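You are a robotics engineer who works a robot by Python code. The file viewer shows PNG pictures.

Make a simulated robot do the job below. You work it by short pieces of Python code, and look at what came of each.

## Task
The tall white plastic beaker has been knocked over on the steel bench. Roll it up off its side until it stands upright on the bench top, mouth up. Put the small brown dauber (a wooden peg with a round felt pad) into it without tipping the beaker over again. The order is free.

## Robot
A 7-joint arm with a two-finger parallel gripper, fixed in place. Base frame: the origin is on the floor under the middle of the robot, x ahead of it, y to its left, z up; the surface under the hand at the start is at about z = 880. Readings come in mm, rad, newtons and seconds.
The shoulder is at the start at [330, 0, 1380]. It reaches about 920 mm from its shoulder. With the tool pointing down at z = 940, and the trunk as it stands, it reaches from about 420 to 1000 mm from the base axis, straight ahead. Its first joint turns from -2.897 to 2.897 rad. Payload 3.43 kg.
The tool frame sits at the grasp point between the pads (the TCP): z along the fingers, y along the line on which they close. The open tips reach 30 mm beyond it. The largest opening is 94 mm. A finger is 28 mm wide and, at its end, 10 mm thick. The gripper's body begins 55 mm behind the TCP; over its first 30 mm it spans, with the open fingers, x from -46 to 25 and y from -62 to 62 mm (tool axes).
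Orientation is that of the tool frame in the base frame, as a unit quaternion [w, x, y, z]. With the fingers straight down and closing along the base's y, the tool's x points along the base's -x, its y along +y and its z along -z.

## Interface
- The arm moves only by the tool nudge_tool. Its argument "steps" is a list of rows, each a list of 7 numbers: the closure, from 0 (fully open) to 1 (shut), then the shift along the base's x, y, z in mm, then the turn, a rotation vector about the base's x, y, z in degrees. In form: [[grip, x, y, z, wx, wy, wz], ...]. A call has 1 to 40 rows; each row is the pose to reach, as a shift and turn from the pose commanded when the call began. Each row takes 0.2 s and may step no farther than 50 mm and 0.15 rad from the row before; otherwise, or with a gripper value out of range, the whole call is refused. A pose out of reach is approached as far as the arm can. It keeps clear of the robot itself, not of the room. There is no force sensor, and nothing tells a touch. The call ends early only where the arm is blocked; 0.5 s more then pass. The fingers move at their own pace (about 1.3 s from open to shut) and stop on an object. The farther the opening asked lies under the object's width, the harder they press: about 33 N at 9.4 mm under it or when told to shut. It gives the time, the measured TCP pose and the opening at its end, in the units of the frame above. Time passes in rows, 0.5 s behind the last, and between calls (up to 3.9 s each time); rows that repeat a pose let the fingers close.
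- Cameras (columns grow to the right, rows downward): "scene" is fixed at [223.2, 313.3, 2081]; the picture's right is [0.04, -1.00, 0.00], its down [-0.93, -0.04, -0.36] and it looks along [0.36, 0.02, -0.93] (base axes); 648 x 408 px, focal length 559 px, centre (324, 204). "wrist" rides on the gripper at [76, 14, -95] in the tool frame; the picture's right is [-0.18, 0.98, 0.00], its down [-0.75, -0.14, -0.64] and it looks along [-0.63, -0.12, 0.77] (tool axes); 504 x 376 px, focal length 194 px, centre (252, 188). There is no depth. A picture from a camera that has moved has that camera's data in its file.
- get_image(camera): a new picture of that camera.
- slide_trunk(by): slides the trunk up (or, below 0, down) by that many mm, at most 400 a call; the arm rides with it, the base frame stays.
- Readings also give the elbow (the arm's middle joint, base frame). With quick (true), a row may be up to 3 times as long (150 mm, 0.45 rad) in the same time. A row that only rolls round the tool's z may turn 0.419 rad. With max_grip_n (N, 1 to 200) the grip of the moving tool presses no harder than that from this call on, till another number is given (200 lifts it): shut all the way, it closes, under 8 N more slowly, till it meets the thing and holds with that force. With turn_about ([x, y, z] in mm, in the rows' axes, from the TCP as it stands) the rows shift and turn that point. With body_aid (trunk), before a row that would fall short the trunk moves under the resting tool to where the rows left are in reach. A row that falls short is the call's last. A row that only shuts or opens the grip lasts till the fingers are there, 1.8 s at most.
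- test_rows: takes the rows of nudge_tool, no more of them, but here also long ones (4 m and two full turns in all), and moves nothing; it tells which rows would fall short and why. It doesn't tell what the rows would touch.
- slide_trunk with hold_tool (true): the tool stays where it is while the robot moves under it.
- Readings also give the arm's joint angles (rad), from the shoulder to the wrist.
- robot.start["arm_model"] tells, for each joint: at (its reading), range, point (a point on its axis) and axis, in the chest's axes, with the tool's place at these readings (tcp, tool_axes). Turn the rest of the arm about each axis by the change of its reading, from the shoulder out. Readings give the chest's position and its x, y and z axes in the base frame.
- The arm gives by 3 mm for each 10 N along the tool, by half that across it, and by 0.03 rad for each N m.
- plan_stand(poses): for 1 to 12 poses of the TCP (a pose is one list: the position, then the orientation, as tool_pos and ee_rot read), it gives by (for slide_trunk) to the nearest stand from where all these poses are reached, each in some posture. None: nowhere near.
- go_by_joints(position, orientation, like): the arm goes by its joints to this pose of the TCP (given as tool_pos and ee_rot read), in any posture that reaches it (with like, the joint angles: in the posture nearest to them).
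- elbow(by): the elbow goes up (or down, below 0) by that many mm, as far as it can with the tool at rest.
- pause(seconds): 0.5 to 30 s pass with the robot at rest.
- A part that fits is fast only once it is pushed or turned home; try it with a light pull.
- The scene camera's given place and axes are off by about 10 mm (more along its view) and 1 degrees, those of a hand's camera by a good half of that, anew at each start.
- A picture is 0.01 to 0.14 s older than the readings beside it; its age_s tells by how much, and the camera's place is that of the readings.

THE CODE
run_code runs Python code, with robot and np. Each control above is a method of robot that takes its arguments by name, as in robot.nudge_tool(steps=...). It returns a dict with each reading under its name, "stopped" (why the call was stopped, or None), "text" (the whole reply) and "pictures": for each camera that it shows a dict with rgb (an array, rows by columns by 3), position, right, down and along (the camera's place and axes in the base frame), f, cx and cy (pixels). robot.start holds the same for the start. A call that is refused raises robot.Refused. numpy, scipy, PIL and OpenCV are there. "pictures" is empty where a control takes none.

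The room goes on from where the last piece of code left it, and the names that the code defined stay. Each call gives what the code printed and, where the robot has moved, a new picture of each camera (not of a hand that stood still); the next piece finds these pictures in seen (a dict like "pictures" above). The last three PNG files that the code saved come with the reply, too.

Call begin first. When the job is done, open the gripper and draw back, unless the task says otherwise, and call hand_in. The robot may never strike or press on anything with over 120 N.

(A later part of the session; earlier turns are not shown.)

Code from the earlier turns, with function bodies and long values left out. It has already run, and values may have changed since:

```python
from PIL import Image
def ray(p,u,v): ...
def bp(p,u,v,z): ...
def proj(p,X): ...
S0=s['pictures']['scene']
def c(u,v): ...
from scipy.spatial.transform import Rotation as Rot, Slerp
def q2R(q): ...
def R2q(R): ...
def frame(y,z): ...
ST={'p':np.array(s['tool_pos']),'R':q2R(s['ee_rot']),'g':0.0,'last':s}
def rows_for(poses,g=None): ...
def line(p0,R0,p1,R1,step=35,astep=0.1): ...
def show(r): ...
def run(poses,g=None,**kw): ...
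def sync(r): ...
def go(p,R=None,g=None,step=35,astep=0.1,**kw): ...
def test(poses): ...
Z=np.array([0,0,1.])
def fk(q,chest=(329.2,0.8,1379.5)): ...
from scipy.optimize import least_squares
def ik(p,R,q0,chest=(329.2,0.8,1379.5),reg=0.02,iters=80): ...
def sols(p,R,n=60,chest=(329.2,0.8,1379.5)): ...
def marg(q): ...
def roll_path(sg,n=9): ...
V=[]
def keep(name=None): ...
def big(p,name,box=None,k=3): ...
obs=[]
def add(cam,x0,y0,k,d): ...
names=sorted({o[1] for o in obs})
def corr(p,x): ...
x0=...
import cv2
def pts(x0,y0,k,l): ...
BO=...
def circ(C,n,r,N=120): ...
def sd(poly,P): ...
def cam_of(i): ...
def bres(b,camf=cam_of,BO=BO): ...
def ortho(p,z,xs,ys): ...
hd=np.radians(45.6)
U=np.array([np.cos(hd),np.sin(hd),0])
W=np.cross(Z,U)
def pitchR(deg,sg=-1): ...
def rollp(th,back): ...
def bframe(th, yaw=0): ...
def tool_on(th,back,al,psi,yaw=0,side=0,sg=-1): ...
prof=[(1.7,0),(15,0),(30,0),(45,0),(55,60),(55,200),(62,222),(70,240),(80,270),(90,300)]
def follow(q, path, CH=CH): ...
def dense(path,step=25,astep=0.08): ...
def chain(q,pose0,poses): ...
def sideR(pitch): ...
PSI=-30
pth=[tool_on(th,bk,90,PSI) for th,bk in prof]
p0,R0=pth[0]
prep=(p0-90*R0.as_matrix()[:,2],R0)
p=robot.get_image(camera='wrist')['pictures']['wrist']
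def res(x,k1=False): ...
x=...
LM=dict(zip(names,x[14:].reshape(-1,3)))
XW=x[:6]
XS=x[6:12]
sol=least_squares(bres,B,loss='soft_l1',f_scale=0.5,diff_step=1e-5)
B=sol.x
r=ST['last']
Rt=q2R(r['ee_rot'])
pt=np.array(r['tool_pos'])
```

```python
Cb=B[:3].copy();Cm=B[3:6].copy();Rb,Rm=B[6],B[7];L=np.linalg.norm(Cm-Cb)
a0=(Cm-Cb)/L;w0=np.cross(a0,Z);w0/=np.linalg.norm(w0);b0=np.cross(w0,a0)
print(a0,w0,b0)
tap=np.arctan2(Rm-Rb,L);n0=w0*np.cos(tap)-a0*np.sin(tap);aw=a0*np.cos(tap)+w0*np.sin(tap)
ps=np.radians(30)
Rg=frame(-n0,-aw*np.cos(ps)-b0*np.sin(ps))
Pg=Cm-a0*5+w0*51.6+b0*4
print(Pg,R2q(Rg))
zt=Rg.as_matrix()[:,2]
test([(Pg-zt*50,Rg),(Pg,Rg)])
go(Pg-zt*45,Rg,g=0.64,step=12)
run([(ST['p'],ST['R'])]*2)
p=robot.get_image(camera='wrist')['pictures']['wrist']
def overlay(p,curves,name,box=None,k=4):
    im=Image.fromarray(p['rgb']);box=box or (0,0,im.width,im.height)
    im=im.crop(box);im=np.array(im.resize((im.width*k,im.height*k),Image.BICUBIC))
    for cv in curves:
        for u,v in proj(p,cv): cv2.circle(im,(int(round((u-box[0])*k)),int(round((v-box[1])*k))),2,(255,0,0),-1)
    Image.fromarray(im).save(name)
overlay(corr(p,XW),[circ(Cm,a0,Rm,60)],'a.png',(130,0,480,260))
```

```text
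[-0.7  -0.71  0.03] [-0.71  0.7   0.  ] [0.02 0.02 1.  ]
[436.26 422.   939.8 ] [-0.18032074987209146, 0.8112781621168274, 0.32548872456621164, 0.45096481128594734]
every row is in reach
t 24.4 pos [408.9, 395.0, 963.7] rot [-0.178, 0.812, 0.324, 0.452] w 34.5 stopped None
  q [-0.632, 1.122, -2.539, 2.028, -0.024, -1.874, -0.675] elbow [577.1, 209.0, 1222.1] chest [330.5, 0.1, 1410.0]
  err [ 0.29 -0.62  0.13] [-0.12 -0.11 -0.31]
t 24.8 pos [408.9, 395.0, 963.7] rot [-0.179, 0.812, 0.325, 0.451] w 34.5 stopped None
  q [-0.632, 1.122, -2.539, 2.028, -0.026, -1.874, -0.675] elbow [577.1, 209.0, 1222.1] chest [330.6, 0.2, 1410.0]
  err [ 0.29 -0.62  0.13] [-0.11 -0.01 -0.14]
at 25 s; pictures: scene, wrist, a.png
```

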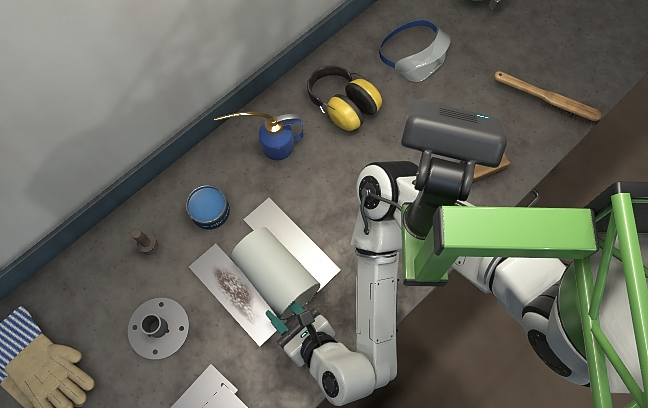

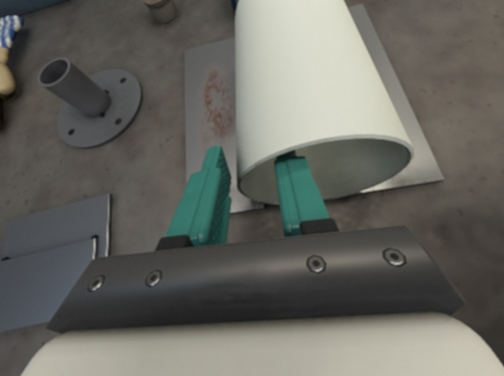

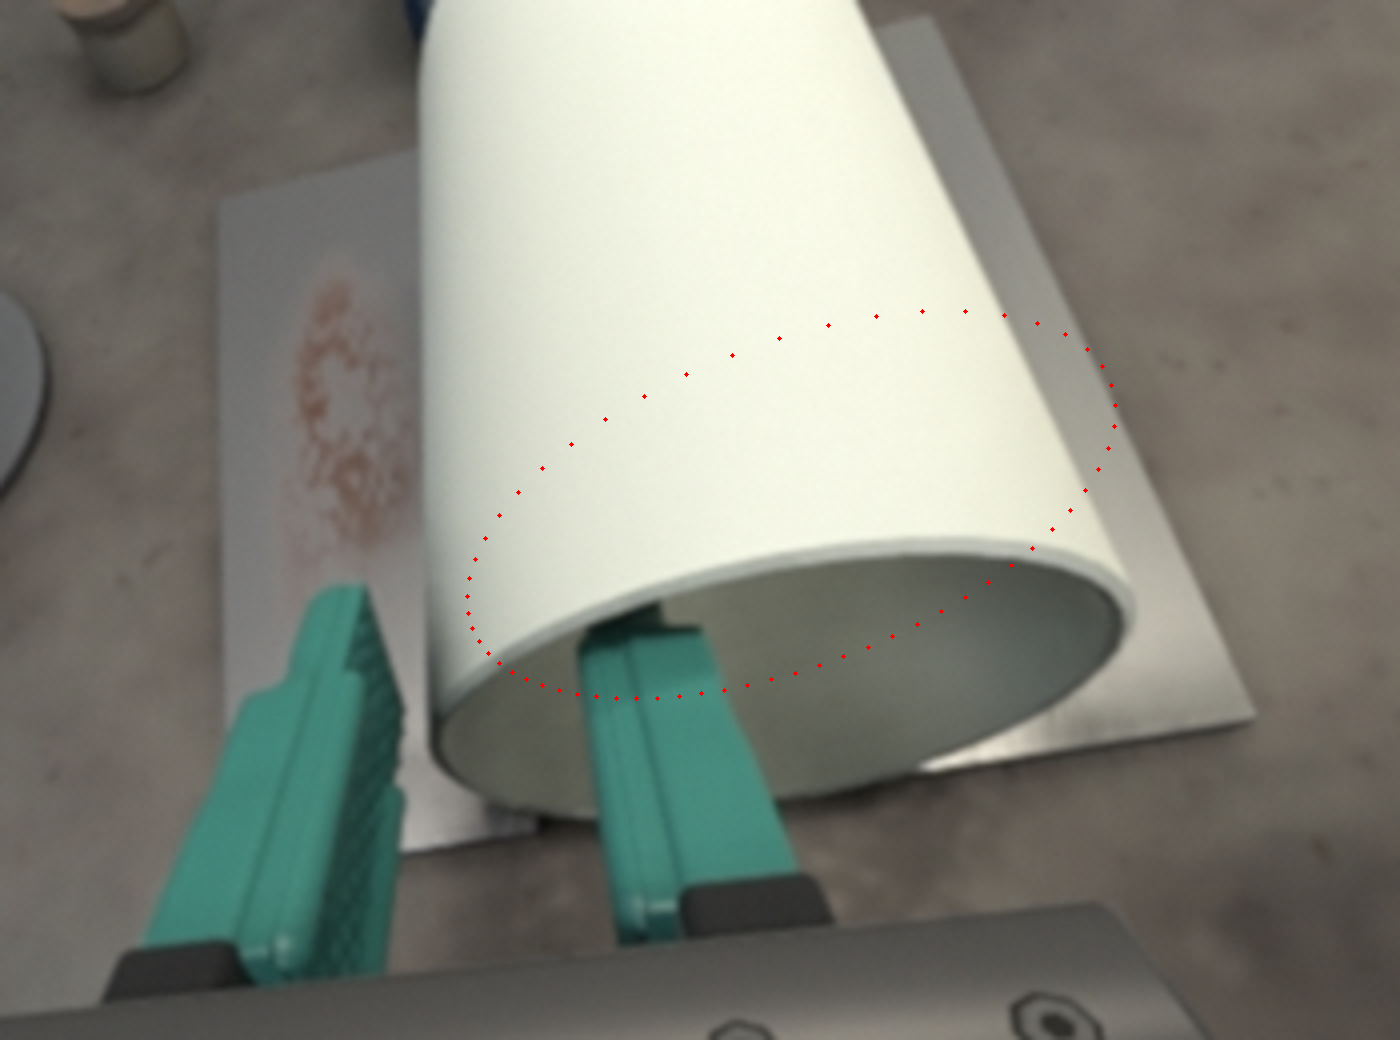

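```python
pw=seen['wrist'];psn=seen['scene']
overlay(corr(psn,XS),[circ(Cm,a0,Rm,60),circ(Cb,a0,Rb,60),np.array([LM[n] for n in names])],'a.png',(170,170,370,370),6)
print(ST['last']['text'])
```

```text
clock: 24.8
tool_pos: [408.9, 395.0, 963.7]
ee_rot: [-0.179, 0.812, 0.325, 0.451]
gripper_width: 34.5
joint angles: [-0.632, 1.122, -2.539, 2.028, -0.026, -1.874, -0.675]
elbow: [577.1, 209.0, 1222.1]
joints allow a turn about the tool's z of: [4.712, -2.269]
trunk travel left (down, up): [-605.0, 5.0]
chest position: [330.6, 0.2, 1410.0]
chest axes: [[1.0, 0.0, -0.0001], [0.0, 1.0, -0.0001], [0.0001, 0.0001, 1.0]]
at 25 s; pictures: a.png
```

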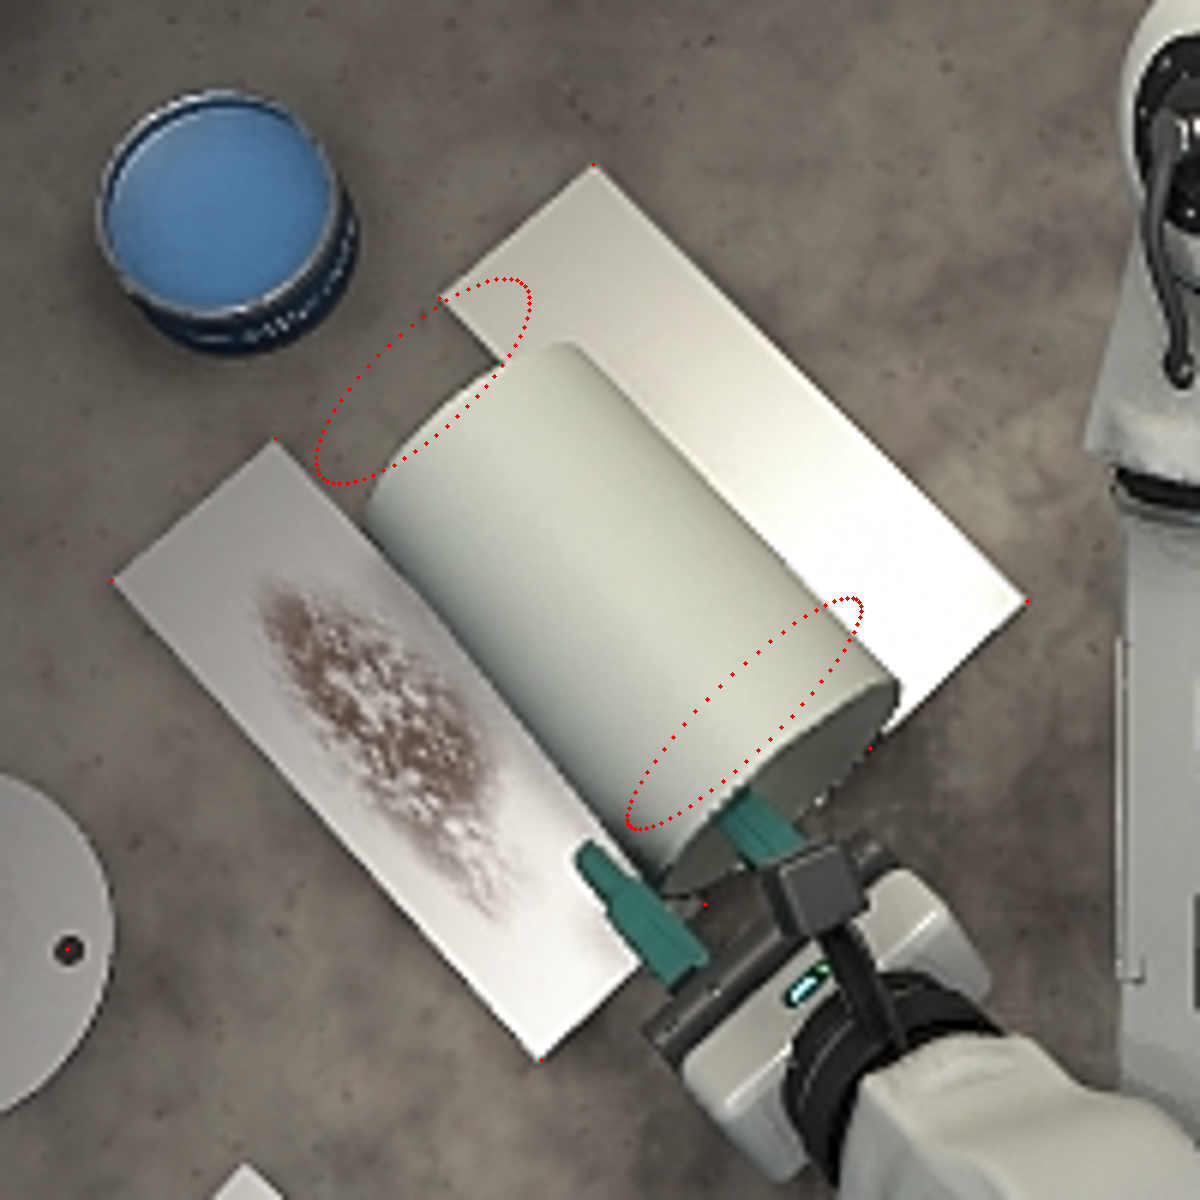

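```python
r=robot.pause(seconds=1.5)
pw2=robot.get_image(camera='wrist')['pictures']['wrist']
d=np.abs(cv2.GaussianBlur(pw2['rgb'].astype(np.float32),(0,0),1.5)-cv2.GaussianBlur(pw['rgb'].astype(np.float32),(0,0),1.5));print('max diff',d.max())
BO2=[('w','m',pts(130,0,4,[(432,745),(445,700),(500,655),(600,603),(720,562),(850,540),(970,536),(1070,552),(1122,582),(1136,612),(1115,655),(1040,708),(930,765),(820,798),(560,820),(470,795)])),
('w','h',pts(130,0,4,[(421,80),(422,300),(426,560),(429,700),(858,5),(950,205),(1040,400),(1115,560),(432,10)])),
('s','m',pts(170,170,6,[(662,885),(690,840),(750,775),(820,710),(880,680),(901,688),(890,730)])),
('s','h',pts(170,170,6,[(366,515),(385,470),(440,410),(510,360),(555,341),(585,355),(740,520),(890,676),(380,548),(520,720),(650,880)]))]
camf=lambda i: corr(pw,XW) if i=='w' else corr(psn,XS)
def mk(x):
    C=x[:3];a=np.array([-np.cos(x[3])*np.cos(x[4]),-np.sin(x[3])*np.cos(x[4]),np.sin(x[4])]);return np.r_[C-a*L,C,Rb,Rm]
sol=least_squares(lambda x:bres(mk(x),camf,BO2),np.r_[Cm-30*U,hd,0.03],loss='soft_l1',f_scale=0.5,diff_step=1e-5,x_scale=[1,1,1,.01,.01])
B2=mk(sol.x);print(B2,np.degrees(sol.x[3:]),np.sqrt(np.mean(sol.fun**2)));print(sol.fun)
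print('u,w',B2[:3]@U,B2[:3]@W,B2[3:6]@U,B2[3:6]@W)
overlay(corr(pw2,XW),[circ(B2[3:6],B2[3:6]-B2[:3],Rm,60)],'a.png',(130,0,480,260))
```

```text
max diff 6.3855667
[567.82 483.3  930.   440.84 367.34 937.05  50.2   55.36] [42.4   2.35] 0.5679395343054003
[-0.74  0.13 -0.48 -0.13  0.59  0.24 -0.06 -0.23 -0.32  0.21 -0.35 -1.45  0.46  0.97  1.35  0.6  -0.22  0.15  0.08 -0.17  0.91  0.4  -0.03 -0.13
  0.26  0.07  0.17  0.39  1.51  1.14 -0.41  0.02 -0.03  0.06 -0.08  0.01  0.43 -0.41 -0.61 -0.39  0.28 -0.31 -0.84]
u,w 742.5900139077565 -67.54554648771543 570.8966525697309 -57.9565828784768
at 26 s; pictures: scene, wrist, a.png
```

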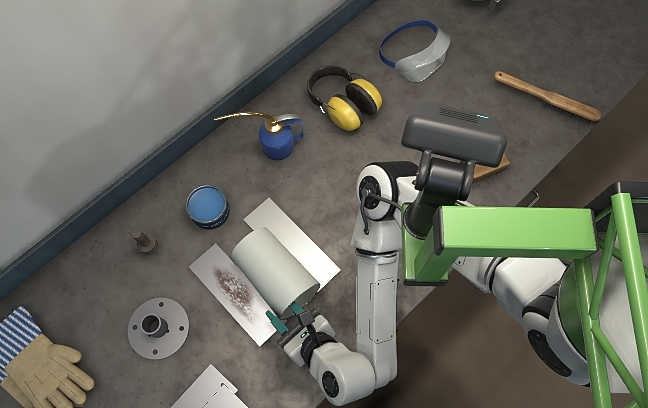

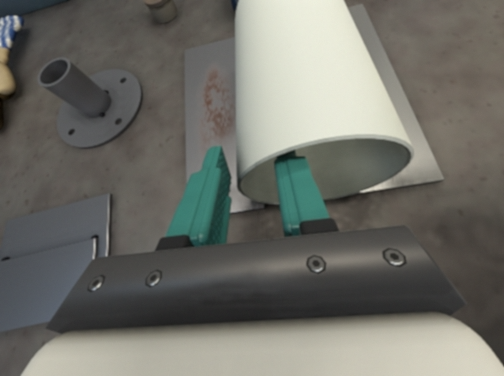

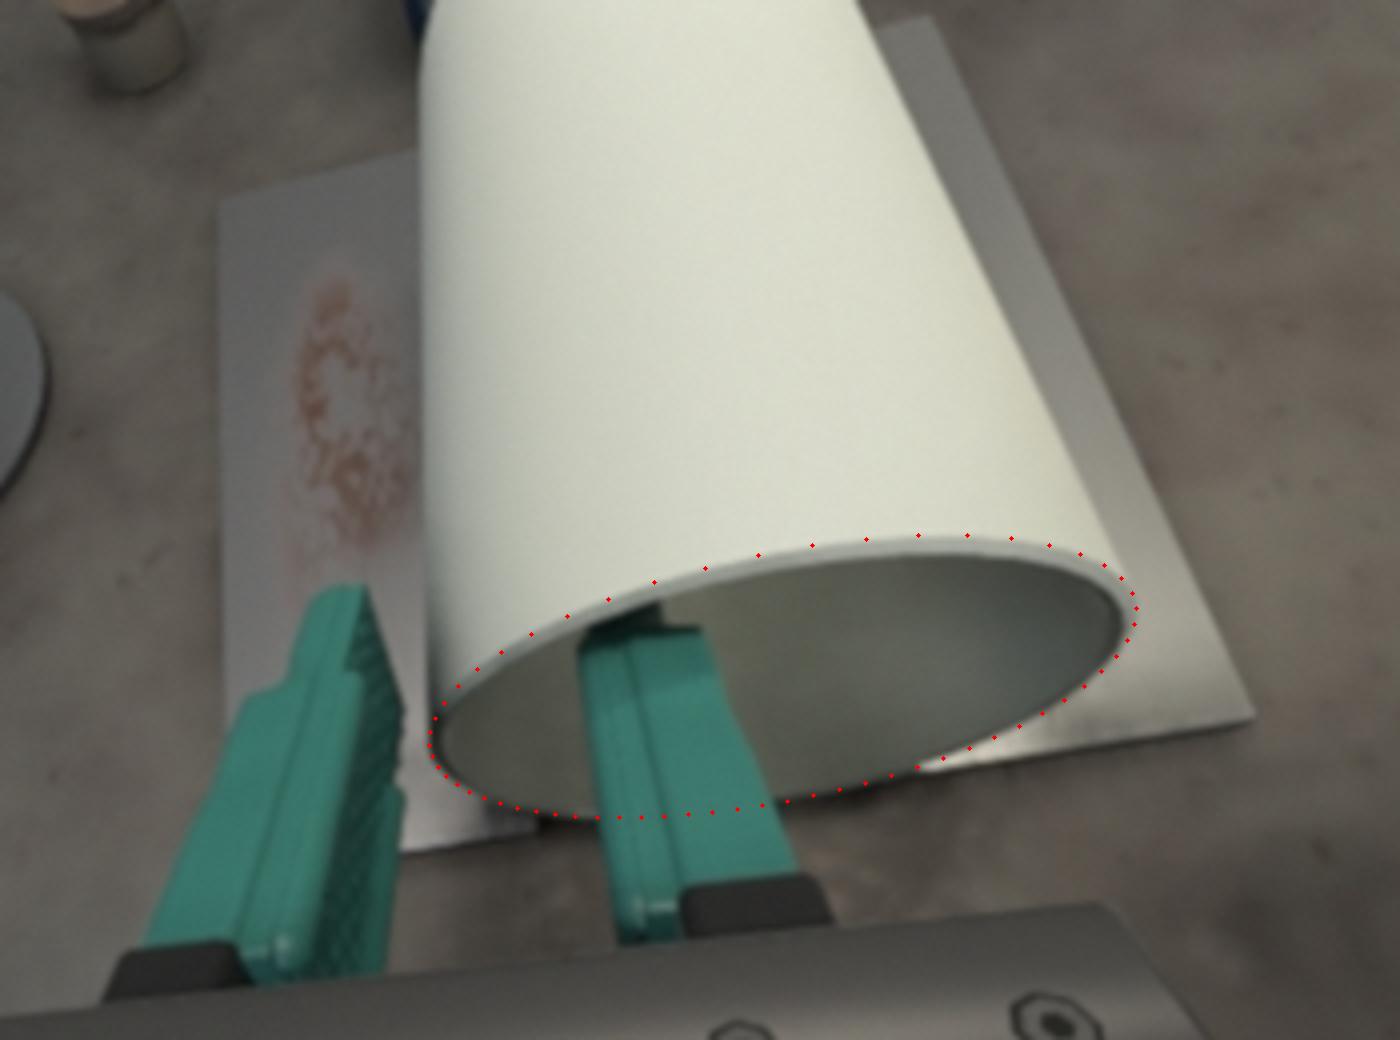

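```python
Cb=B2[:3].copy();Cm=B2[3:6].copy();Cm[2]=936.3
a0=(Cm-Cb)/np.linalg.norm(Cm-Cb);w0=np.cross(a0,Z);w0/=np.linalg.norm(w0);b0=np.cross(w0,a0)
n0=w0*np.cos(tap)-a0*np.sin(tap);aw=a0*np.cos(tap)+w0*np.sin(tap)
Rg=frame(-n0,-aw*np.cos(ps)-b0*np.sin(ps))
Pg=Cm-a0*5+w0*51.6+b0*4
print(Pg,Pg-ST['p'])
r=test([(Pg,Rg)])
if 'would fall' not in r['text']:
    go(Pg,Rg,step=6)
p=robot.get_image(camera='wrist')['pictures']['wrist']
overlay(corr(p,XW),[circ(Cm,a0,Rm,60)],'a.png',(130,0,480,260))
```

```text
[409.85 408.91 940.11] [  1.23  13.29 -23.46]
every row is in reach
t 27.7 pos [410.4, 408.5, 939.9] rot [-0.164, 0.822, 0.303, 0.453] w 34.5 stopped None
  q [-0.656, 1.073, -2.503, 1.92, 0.009, -1.841, -0.665] elbow [564.5, 206.5, 1209.2] chest [330.6, 0.2, 1410.0]
  err [ 0.55 -0.41 -0.21] [-0.35  0.08 -0.37]
at 28 s; pictures: scene, wrist, a.png
```

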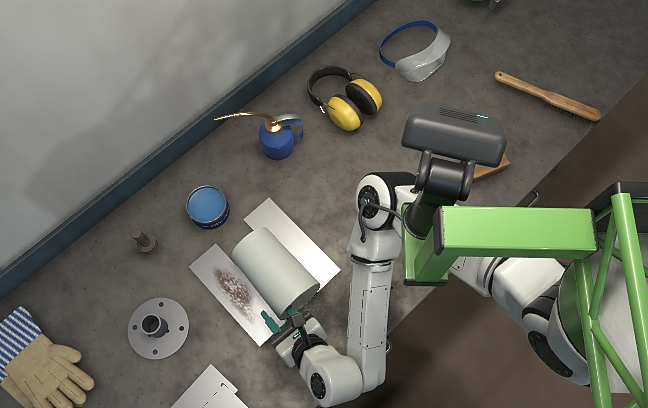

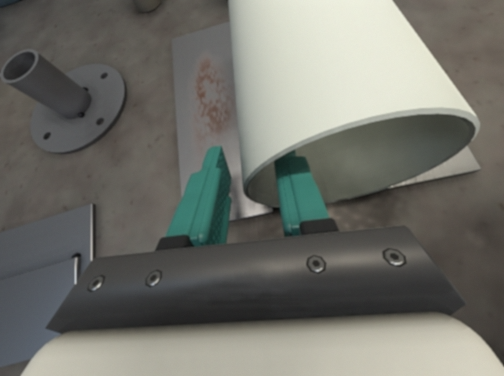

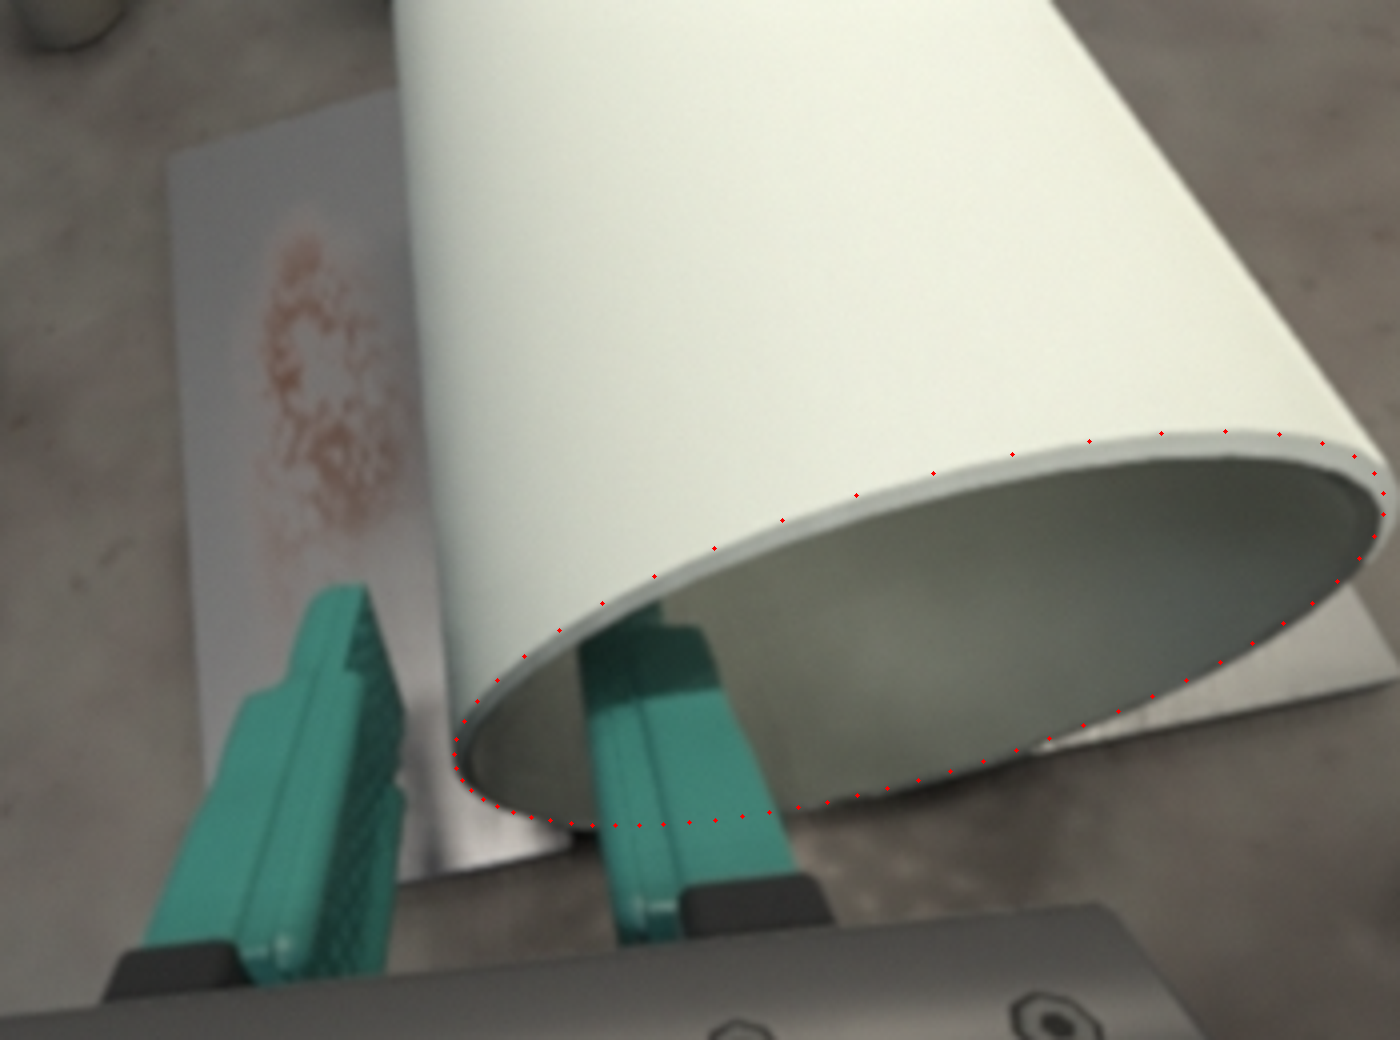

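```python
ZB=880.0
Rbk0=Rot.from_matrix(np.stack([b0,np.cross(a0,b0),a0],1))  # beaker frame: x=top side, z=axis; origin base centre
print(Rbk0.as_matrix()[:,1],w0)
G={'p':Rbk0.inv().apply(Pg-Cb),'R':Rbk0.inv()*Rg}
def bpose(th,u,w,h,dz=0):
    a,b,ww=bframe(th,h-45.6)
    return U*u+W*w+Z*(ZB+dz)+b*Rb,Rot.from_matrix(np.stack([b,np.cross(a,b),a],1))
def tpose(*k):
    C,R=bpose(*k);return C+R.apply(G['p']),R*G['R']
th0=np.degrees(np.arcsin(a0[2]));piv=Cb-b0*Rb;print(th0,piv@U,piv@W,piv[2])
KEYS=np.array([(th0,piv@U,piv@W,42.4,0),(10,744,-60,44,-1),(20,742,-57.5,45.6,-1.5),(35,725,-57.5,45.6,-1.5),(46,680,-57.5,45.6,-1.5),(48,560,-57.5,45.6,-1.5),(62,535,-57.5,45.6,-1),(75,500,-57.5,45.6,-1),(90,466,-57.5,45.6,-0.5)])
def seg(k0,k1,dth=3,du=12):
    n=int(np.ceil(max(abs(k1[0]-k0[0])/dth,abs(k1[1]-k0[1])/du,1)));return [k0+(k1-k0)*i/n for i in range(1,n+1)]
def clear(k):
    C,R=bpose(*k);P=np.concatenate([circ(C+R.apply([0,0,h]),R.apply([0,0,1]),Rb+(Rm-Rb)*h/L,180) for h in (0,10,30,80,172)])
    u,w=P@U,P@W;m=(u>570)&(u<811)&((w>-17)|(w<-98));mt=np.hypot(P[:,0]-659,P[:,1]-588)<48
    return (P[m,2].min()-888.5 if m.any() else 99),(P[mt,2].min()-925 if mt.any() else 99)
for k0,k1 in zip(KEYS[:-1],KEYS[1:]): print(k1,np.min([clear(k) for k in seg(k0,k1)],0),tpose(*k1)[0])
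r=test([tpose(*k) for k0,k1 in zip(KEYS[:-1],KEYS[1:]) for k in seg(k0,k1,6,30)])
if 'would fall' not in r['text']:
    run([(Pg,Rg,0.8),(Pg,Rg,0.8),(Pg,Rg,1),(Pg,Rg,1),(Pg,Rg,1)],max_grip_n=22)
    p=robot.get_image(camera='wrist')['pictures']['wrist'];PW_grasp=p
    overlay(corr(p,XW),[circ(Cm,a0,Rm,60)],'a.png',(154,0,504,260))
```

```text
[-0.67  0.74 -0.  ] [-0.67  0.74  0.  ]
2.0991279504049336 740.7542708925857 -67.44302142308156 879.8347938075515
[ 10. 744. -60.  44.  -1.] [ 4.28 99.  ] [415.98 418.95 961.39]
[ 20.  742.  -57.5  45.6  -1.5] [ 8.16 99.  ] [426.49 427.08 986.57]
[ 35.  725.  -57.5  45.6  -1.5] [ 7.22 99.  ] [ 437.46  438.29 1018.73]
[ 46.  680.  -57.5  45.6  -1.5] [ 4.65 99.  ] [ 426.06  426.64 1036.33]
[ 48.  560.  -57.5  45.6  -1.5] [ 4.12 99.  ] [ 345.99  344.88 1038.93]
[ 62.  535.  -57.5  45.6  -1. ] [ 3.45 99.  ] [ 357.14  356.26 1051.96]
[ 75.  500.  -57.5  45.6  -1. ] [ 9.31 99.  ] [ 360.42  359.61 1054.41]
[ 90.  466.  -57.5  45.6  -0.5] [ 7.14 99.  ] [ 368.18  367.54 1046.58]
every row is in reach
t 30.9 pos [409.0, 408.8, 941.3] rot [-0.166, 0.822, 0.303, 0.454] w 10.4 stopped None
  q [-0.654, 1.073, -2.501, 1.923, 0.007, -1.843, -0.667] elbow [563.8, 210.7, 1209.0] chest [330.6, 0.2, 1410.0]
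  err [-0.85 -0.11  1.19] [-0.13  0.05 -0.29]
at 31 s; pictures: scene, wrist, a.png
```

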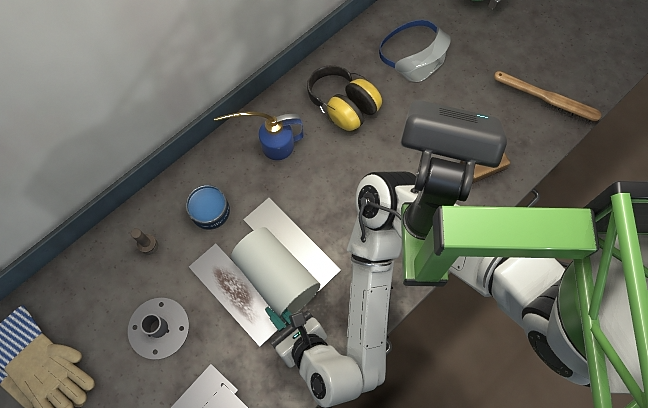

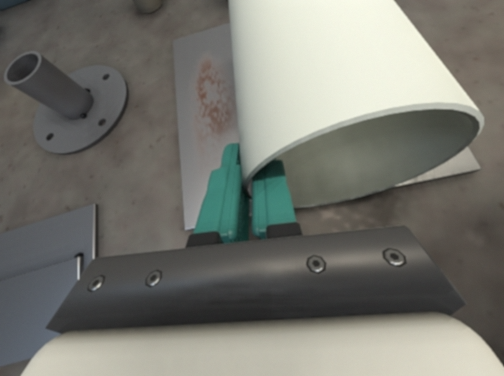

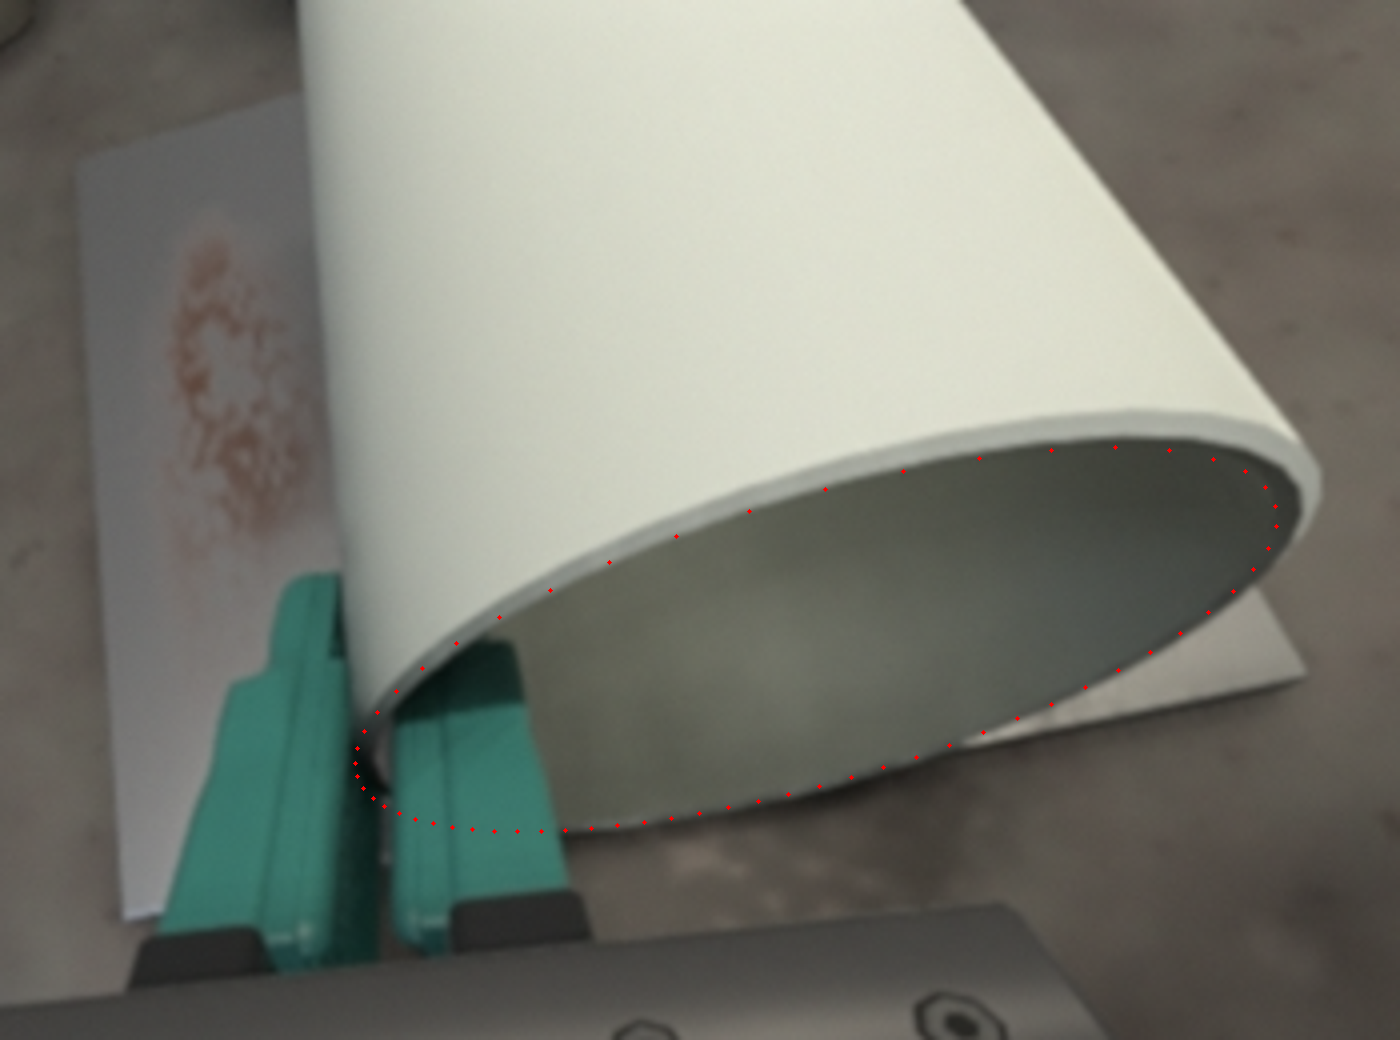

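```python
run([(Pg,Rg,1)]*3)
pw=robot.get_image(camera='wrist')['pictures']['wrist'];psn=robot.get_image(camera='scene')['pictures']['scene']
print('diff',np.abs(cv2.GaussianBlur(PW_grasp['rgb'].astype(np.float32),(0,0),1.5)-cv2.GaussianBlur(pw['rgb'].astype(np.float32),(0,0),1.5)).max())
overlay(corr(psn,XS),[circ(Cm,a0,Rm,40),circ(Cb,a0,Rb,40)],'a.png',(200,200,350,350),8)
big(pw,'b.png',(154,0,504,260),4)
```

```text
t 32.0 pos [410.5, 408.8, 940.9] rot [-0.164, 0.822, 0.305, 0.452] w 10.4 stopped None
  q [-0.654, 1.075, -2.499, 1.922, 0.009, -1.841, -0.672] elbow [563.8, 210.7, 1209.0] chest [330.6, 0.2, 1410.0]
  err [ 0.65 -0.11  0.79] [-0.49  0.13 -0.17]
diff 58.572937
at 32 s; pictures: scene, wrist, a.png, b.png
```

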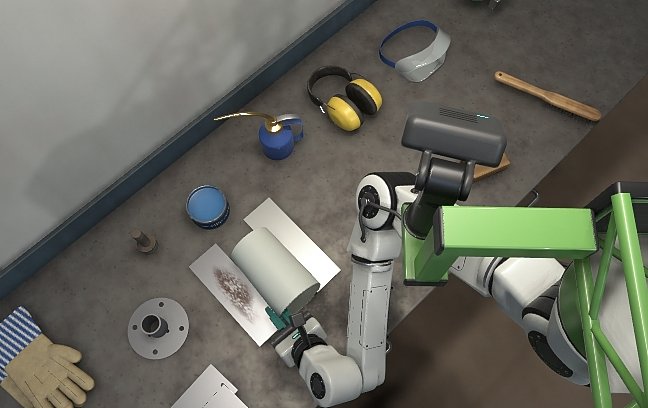

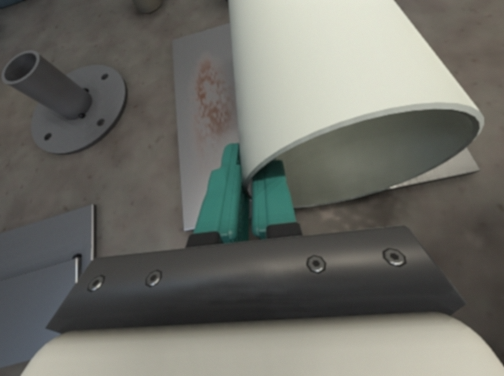

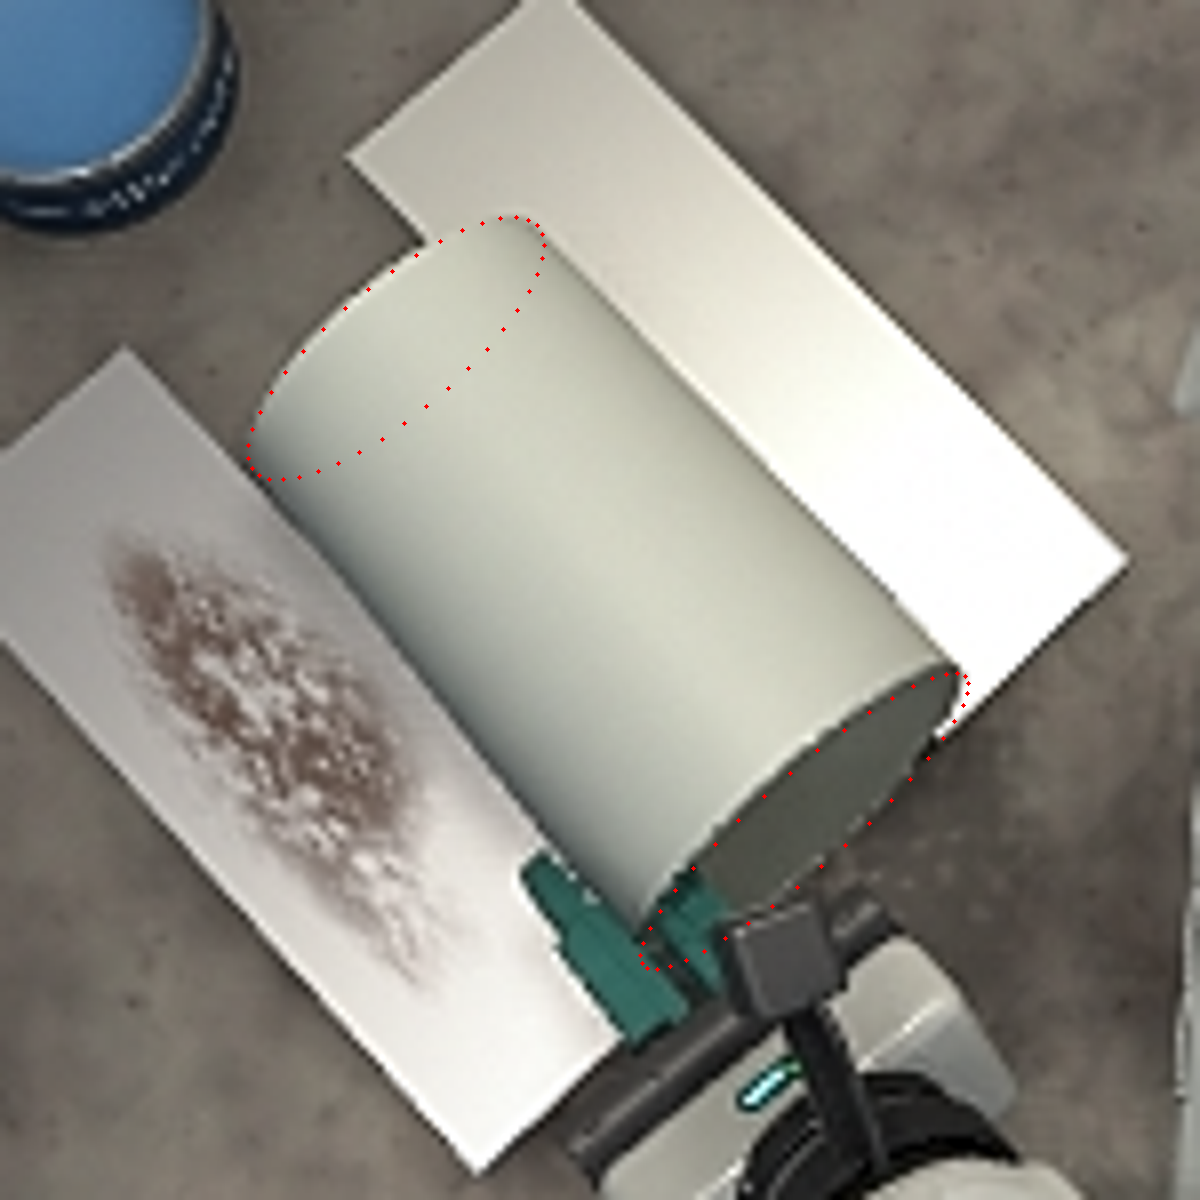

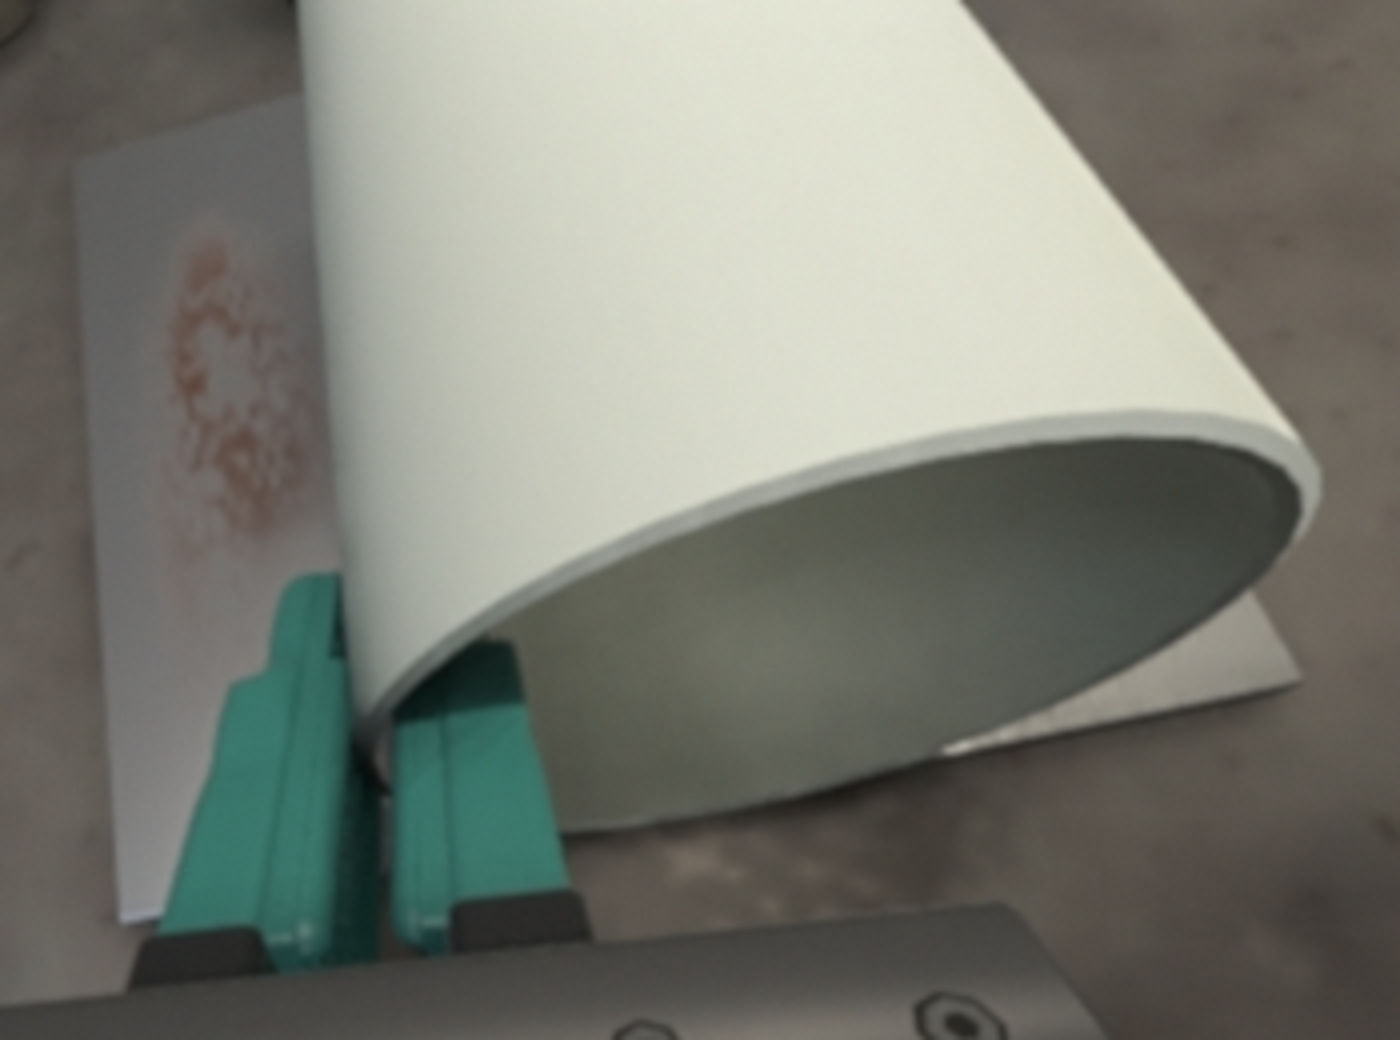

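```python
BO3=[('w','m',pts(154,0,4,[(362,735),(400,680),(500,603),(650,525),(800,468),(960,427),(1120,409),(1230,417),(1300,442),(1321,485),(1300,540),(1240,597),(1120,672),(950,748),(780,800),(600,833)])),
('w','h',pts(154,0,4,[(299,10),(320,280),(340,540),(965,5),(1120,205),(1285,420)])),
('s','m',pts(200,200,8,[(636,930),(690,860),(780,760),(870,690),(940,660),(962,680),(935,735)])),
('s','h',pts(200,200,8,[(246,450),(270,385),(340,305),(430,242),(505,215),(545,228),(750,442),(945,657),(280,505),(420,680),(540,822)]))]
camf=lambda i: corr(pw,XW) if i=='w' else corr(psn,XS)
sol=least_squares(lambda x:bres(mk(x),camf,BO3),np.r_[Cm,hd,0.03],loss='soft_l1',f_scale=0.5,diff_step=1e-5,x_scale=[1,1,1,.01,.01])
B3=mk(sol.x);print(B3,np.degrees(sol.x[3:]),np.sqrt(np.mean(sol.fun**2)))
Cb=B3[:3].copy();Cm=B3[3:6].copy();a0=(Cm-Cb)/L;w0=np.cross(a0,Z);w0/=np.linalg.norm(w0);b0=np.cross(w0,a0)
piv=Cb-b0*Rb;print('pivot',piv@U,piv@W,piv[2])
Rbk0=Rot.from_matrix(np.stack([b0,np.cross(a0,b0),a0],1))
r=ST['last'];G={'p':Rbk0.inv().apply(np.array(r['tool_pos'])-Cb),'R':Rbk0.inv()*q2R(r['ee_rot'])};print(G['p'])
KEYS[0]=(np.degrees(sol.x[4]),piv@U,piv@W,np.degrees(sol.x[3]),0)
KEYS[1,1]=KEYS[2,1]=piv@U
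print(tpose(*KEYS[0])[0]-ST['p'])
def look(k,box=(200,200,380,380),kk=6):
    pw=robot.get_image(camera='wrist')['pictures']['wrist'];psn=robot.get_image(camera='scene')['pictures']['scene']
    r=ST['last'];Rt=q2R(r['ee_rot']);Rk=Rt*G['R'].inv();C=np.array(r['tool_pos'])-Rk.apply(G['p']);a=Rk.apply([0,0,1])
    cb=circ(C,a,Rb,360);lo=cb[np.argmin(cb[:,2])];print('tilt',np.degrees(np.arcsin(a[2])),'axis',a@U,a@W,'low',lo@U,lo@W,lo[2])
    cv=[circ(C,a,Rb,40),circ(C+a*L,a,Rm,40)]
    overlay(corr(psn,XS),cv,'a.png',box,kk);overlay(corr(pw,XW),cv,'b.png',(154,0,504,260),3)
    return pw,psn
if abs(piv[2]-880)<2.5:
    run([tpose(*k) for i in (0,1) for k in seg(KEYS[i],KEYS[i+1],2)],g=1)
    pw,psn=look(KEYS[2])
```

```text
[567.64 484.4  930.46 440.92 368.29 939.44  50.2   55.36] [42.5   2.99] 0.5730986274132731
pivot 740.6384712106562 -66.5043692140545 880.3346829552726
[  1.72  50.42 167.25]
[ 0.65 -0.11  0.45]
t 34.3 pos [427.2, 425.6, 985.7] rot [-0.118, 0.869, 0.354, 0.325] w 9.9 stopped None
  q [-0.529, 1.237, -2.347, 2.122, 0.276, -1.628, -0.867] elbow [614.2, 196.5, 1262.7] chest [330.2, 1.6, 1409.0]
  err [1.48 1.   1.21] [-0.41 -0.33 -0.01]
tilt 20.059443536022552 axis -0.9393313653126728 0.003331794023093128 low 742.2632540098184 -58.738634494614324 880.025297490065
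at 34 s; pictures: scene, wrist, a.png, b.png
```

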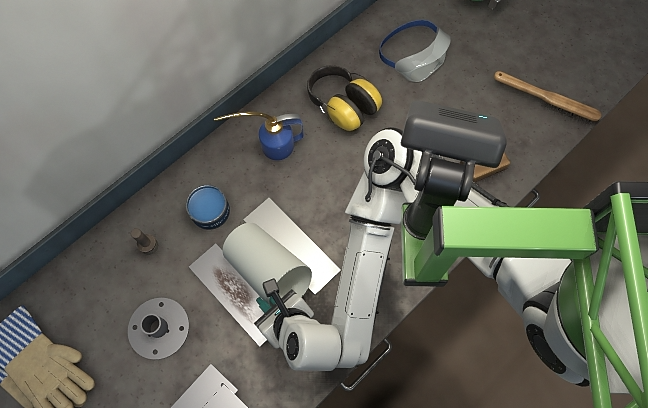

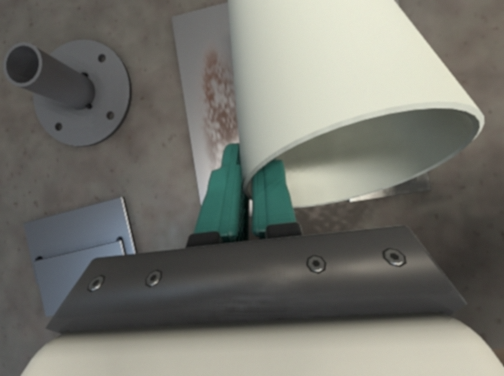

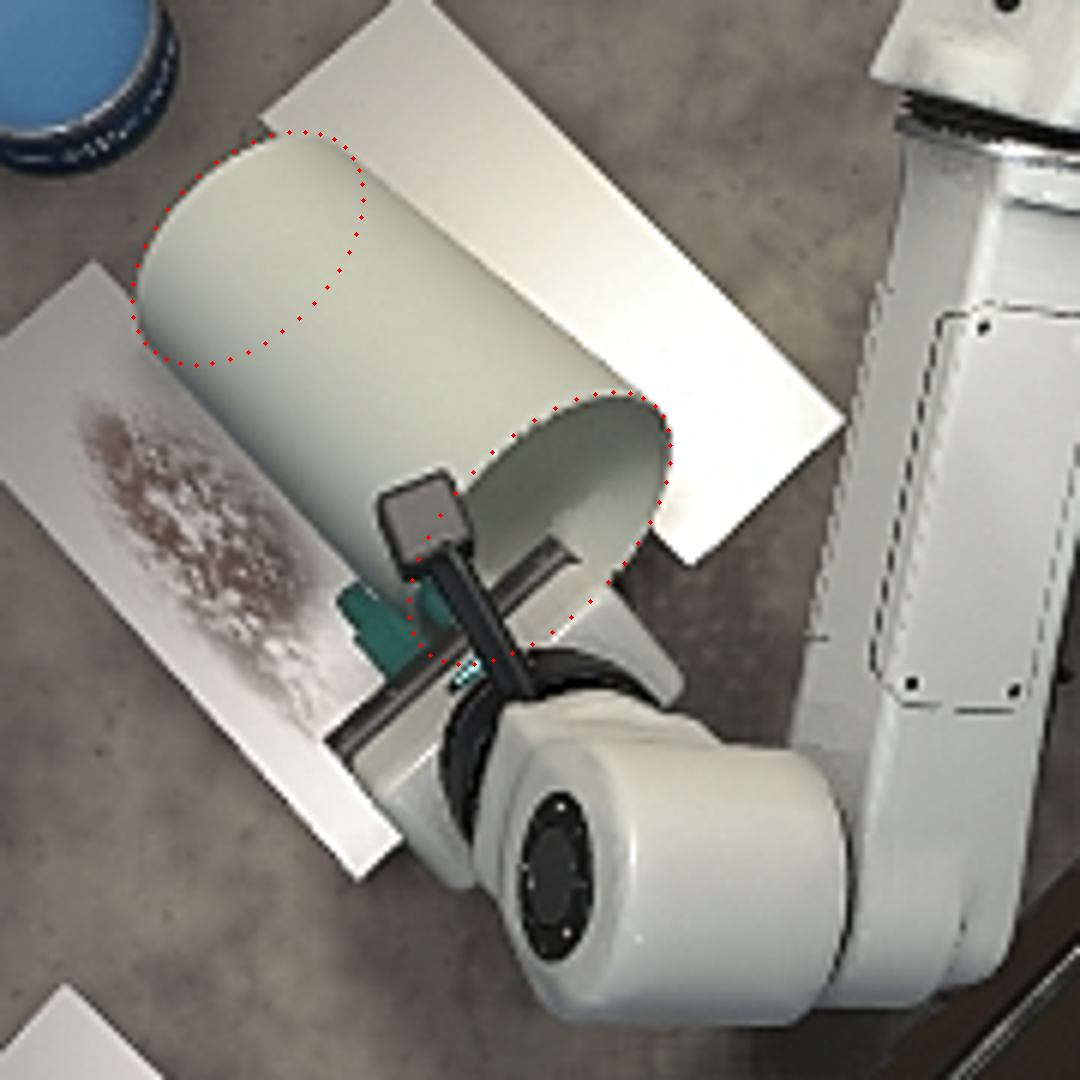

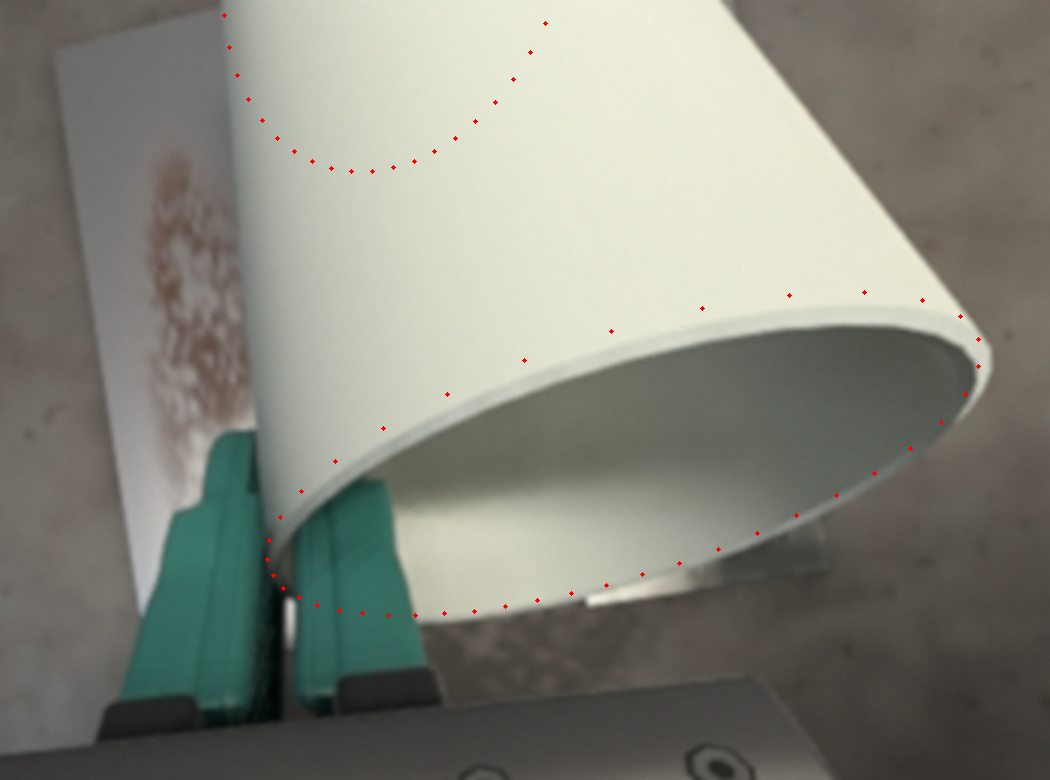

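```python
KEYS[3:,2]=-57
KEYS[3:6,4]=-2.0
run([tpose(*k) for i in (2,3) for k in seg(KEYS[i],KEYS[i+1],2,6)],g=1)
pw,psn=look(KEYS[4])
```

```text
t 38.5 pos [425.5, 424.1, 1034.9] rot [-0.034, 0.917, 0.378, 0.122] w 9.9 stopped None
  q [-0.426, 1.344, -2.04, 2.206, 0.878, -1.475, -1.15] elbow [641.2, 176.2, 1308.5] chest [330.3, 1.6, 1409.0]
  err [ 0.19 -0.81  0.52] [-0.1  -0.06  0.19]
tilt 46.029102979473976 axis -0.6942922276529896 -0.0009643505932852047 low 679.6444478858939 -57.19894752733718 878.5809355880403
at 39 s; pictures: scene, wrist, a.png, b.png
```

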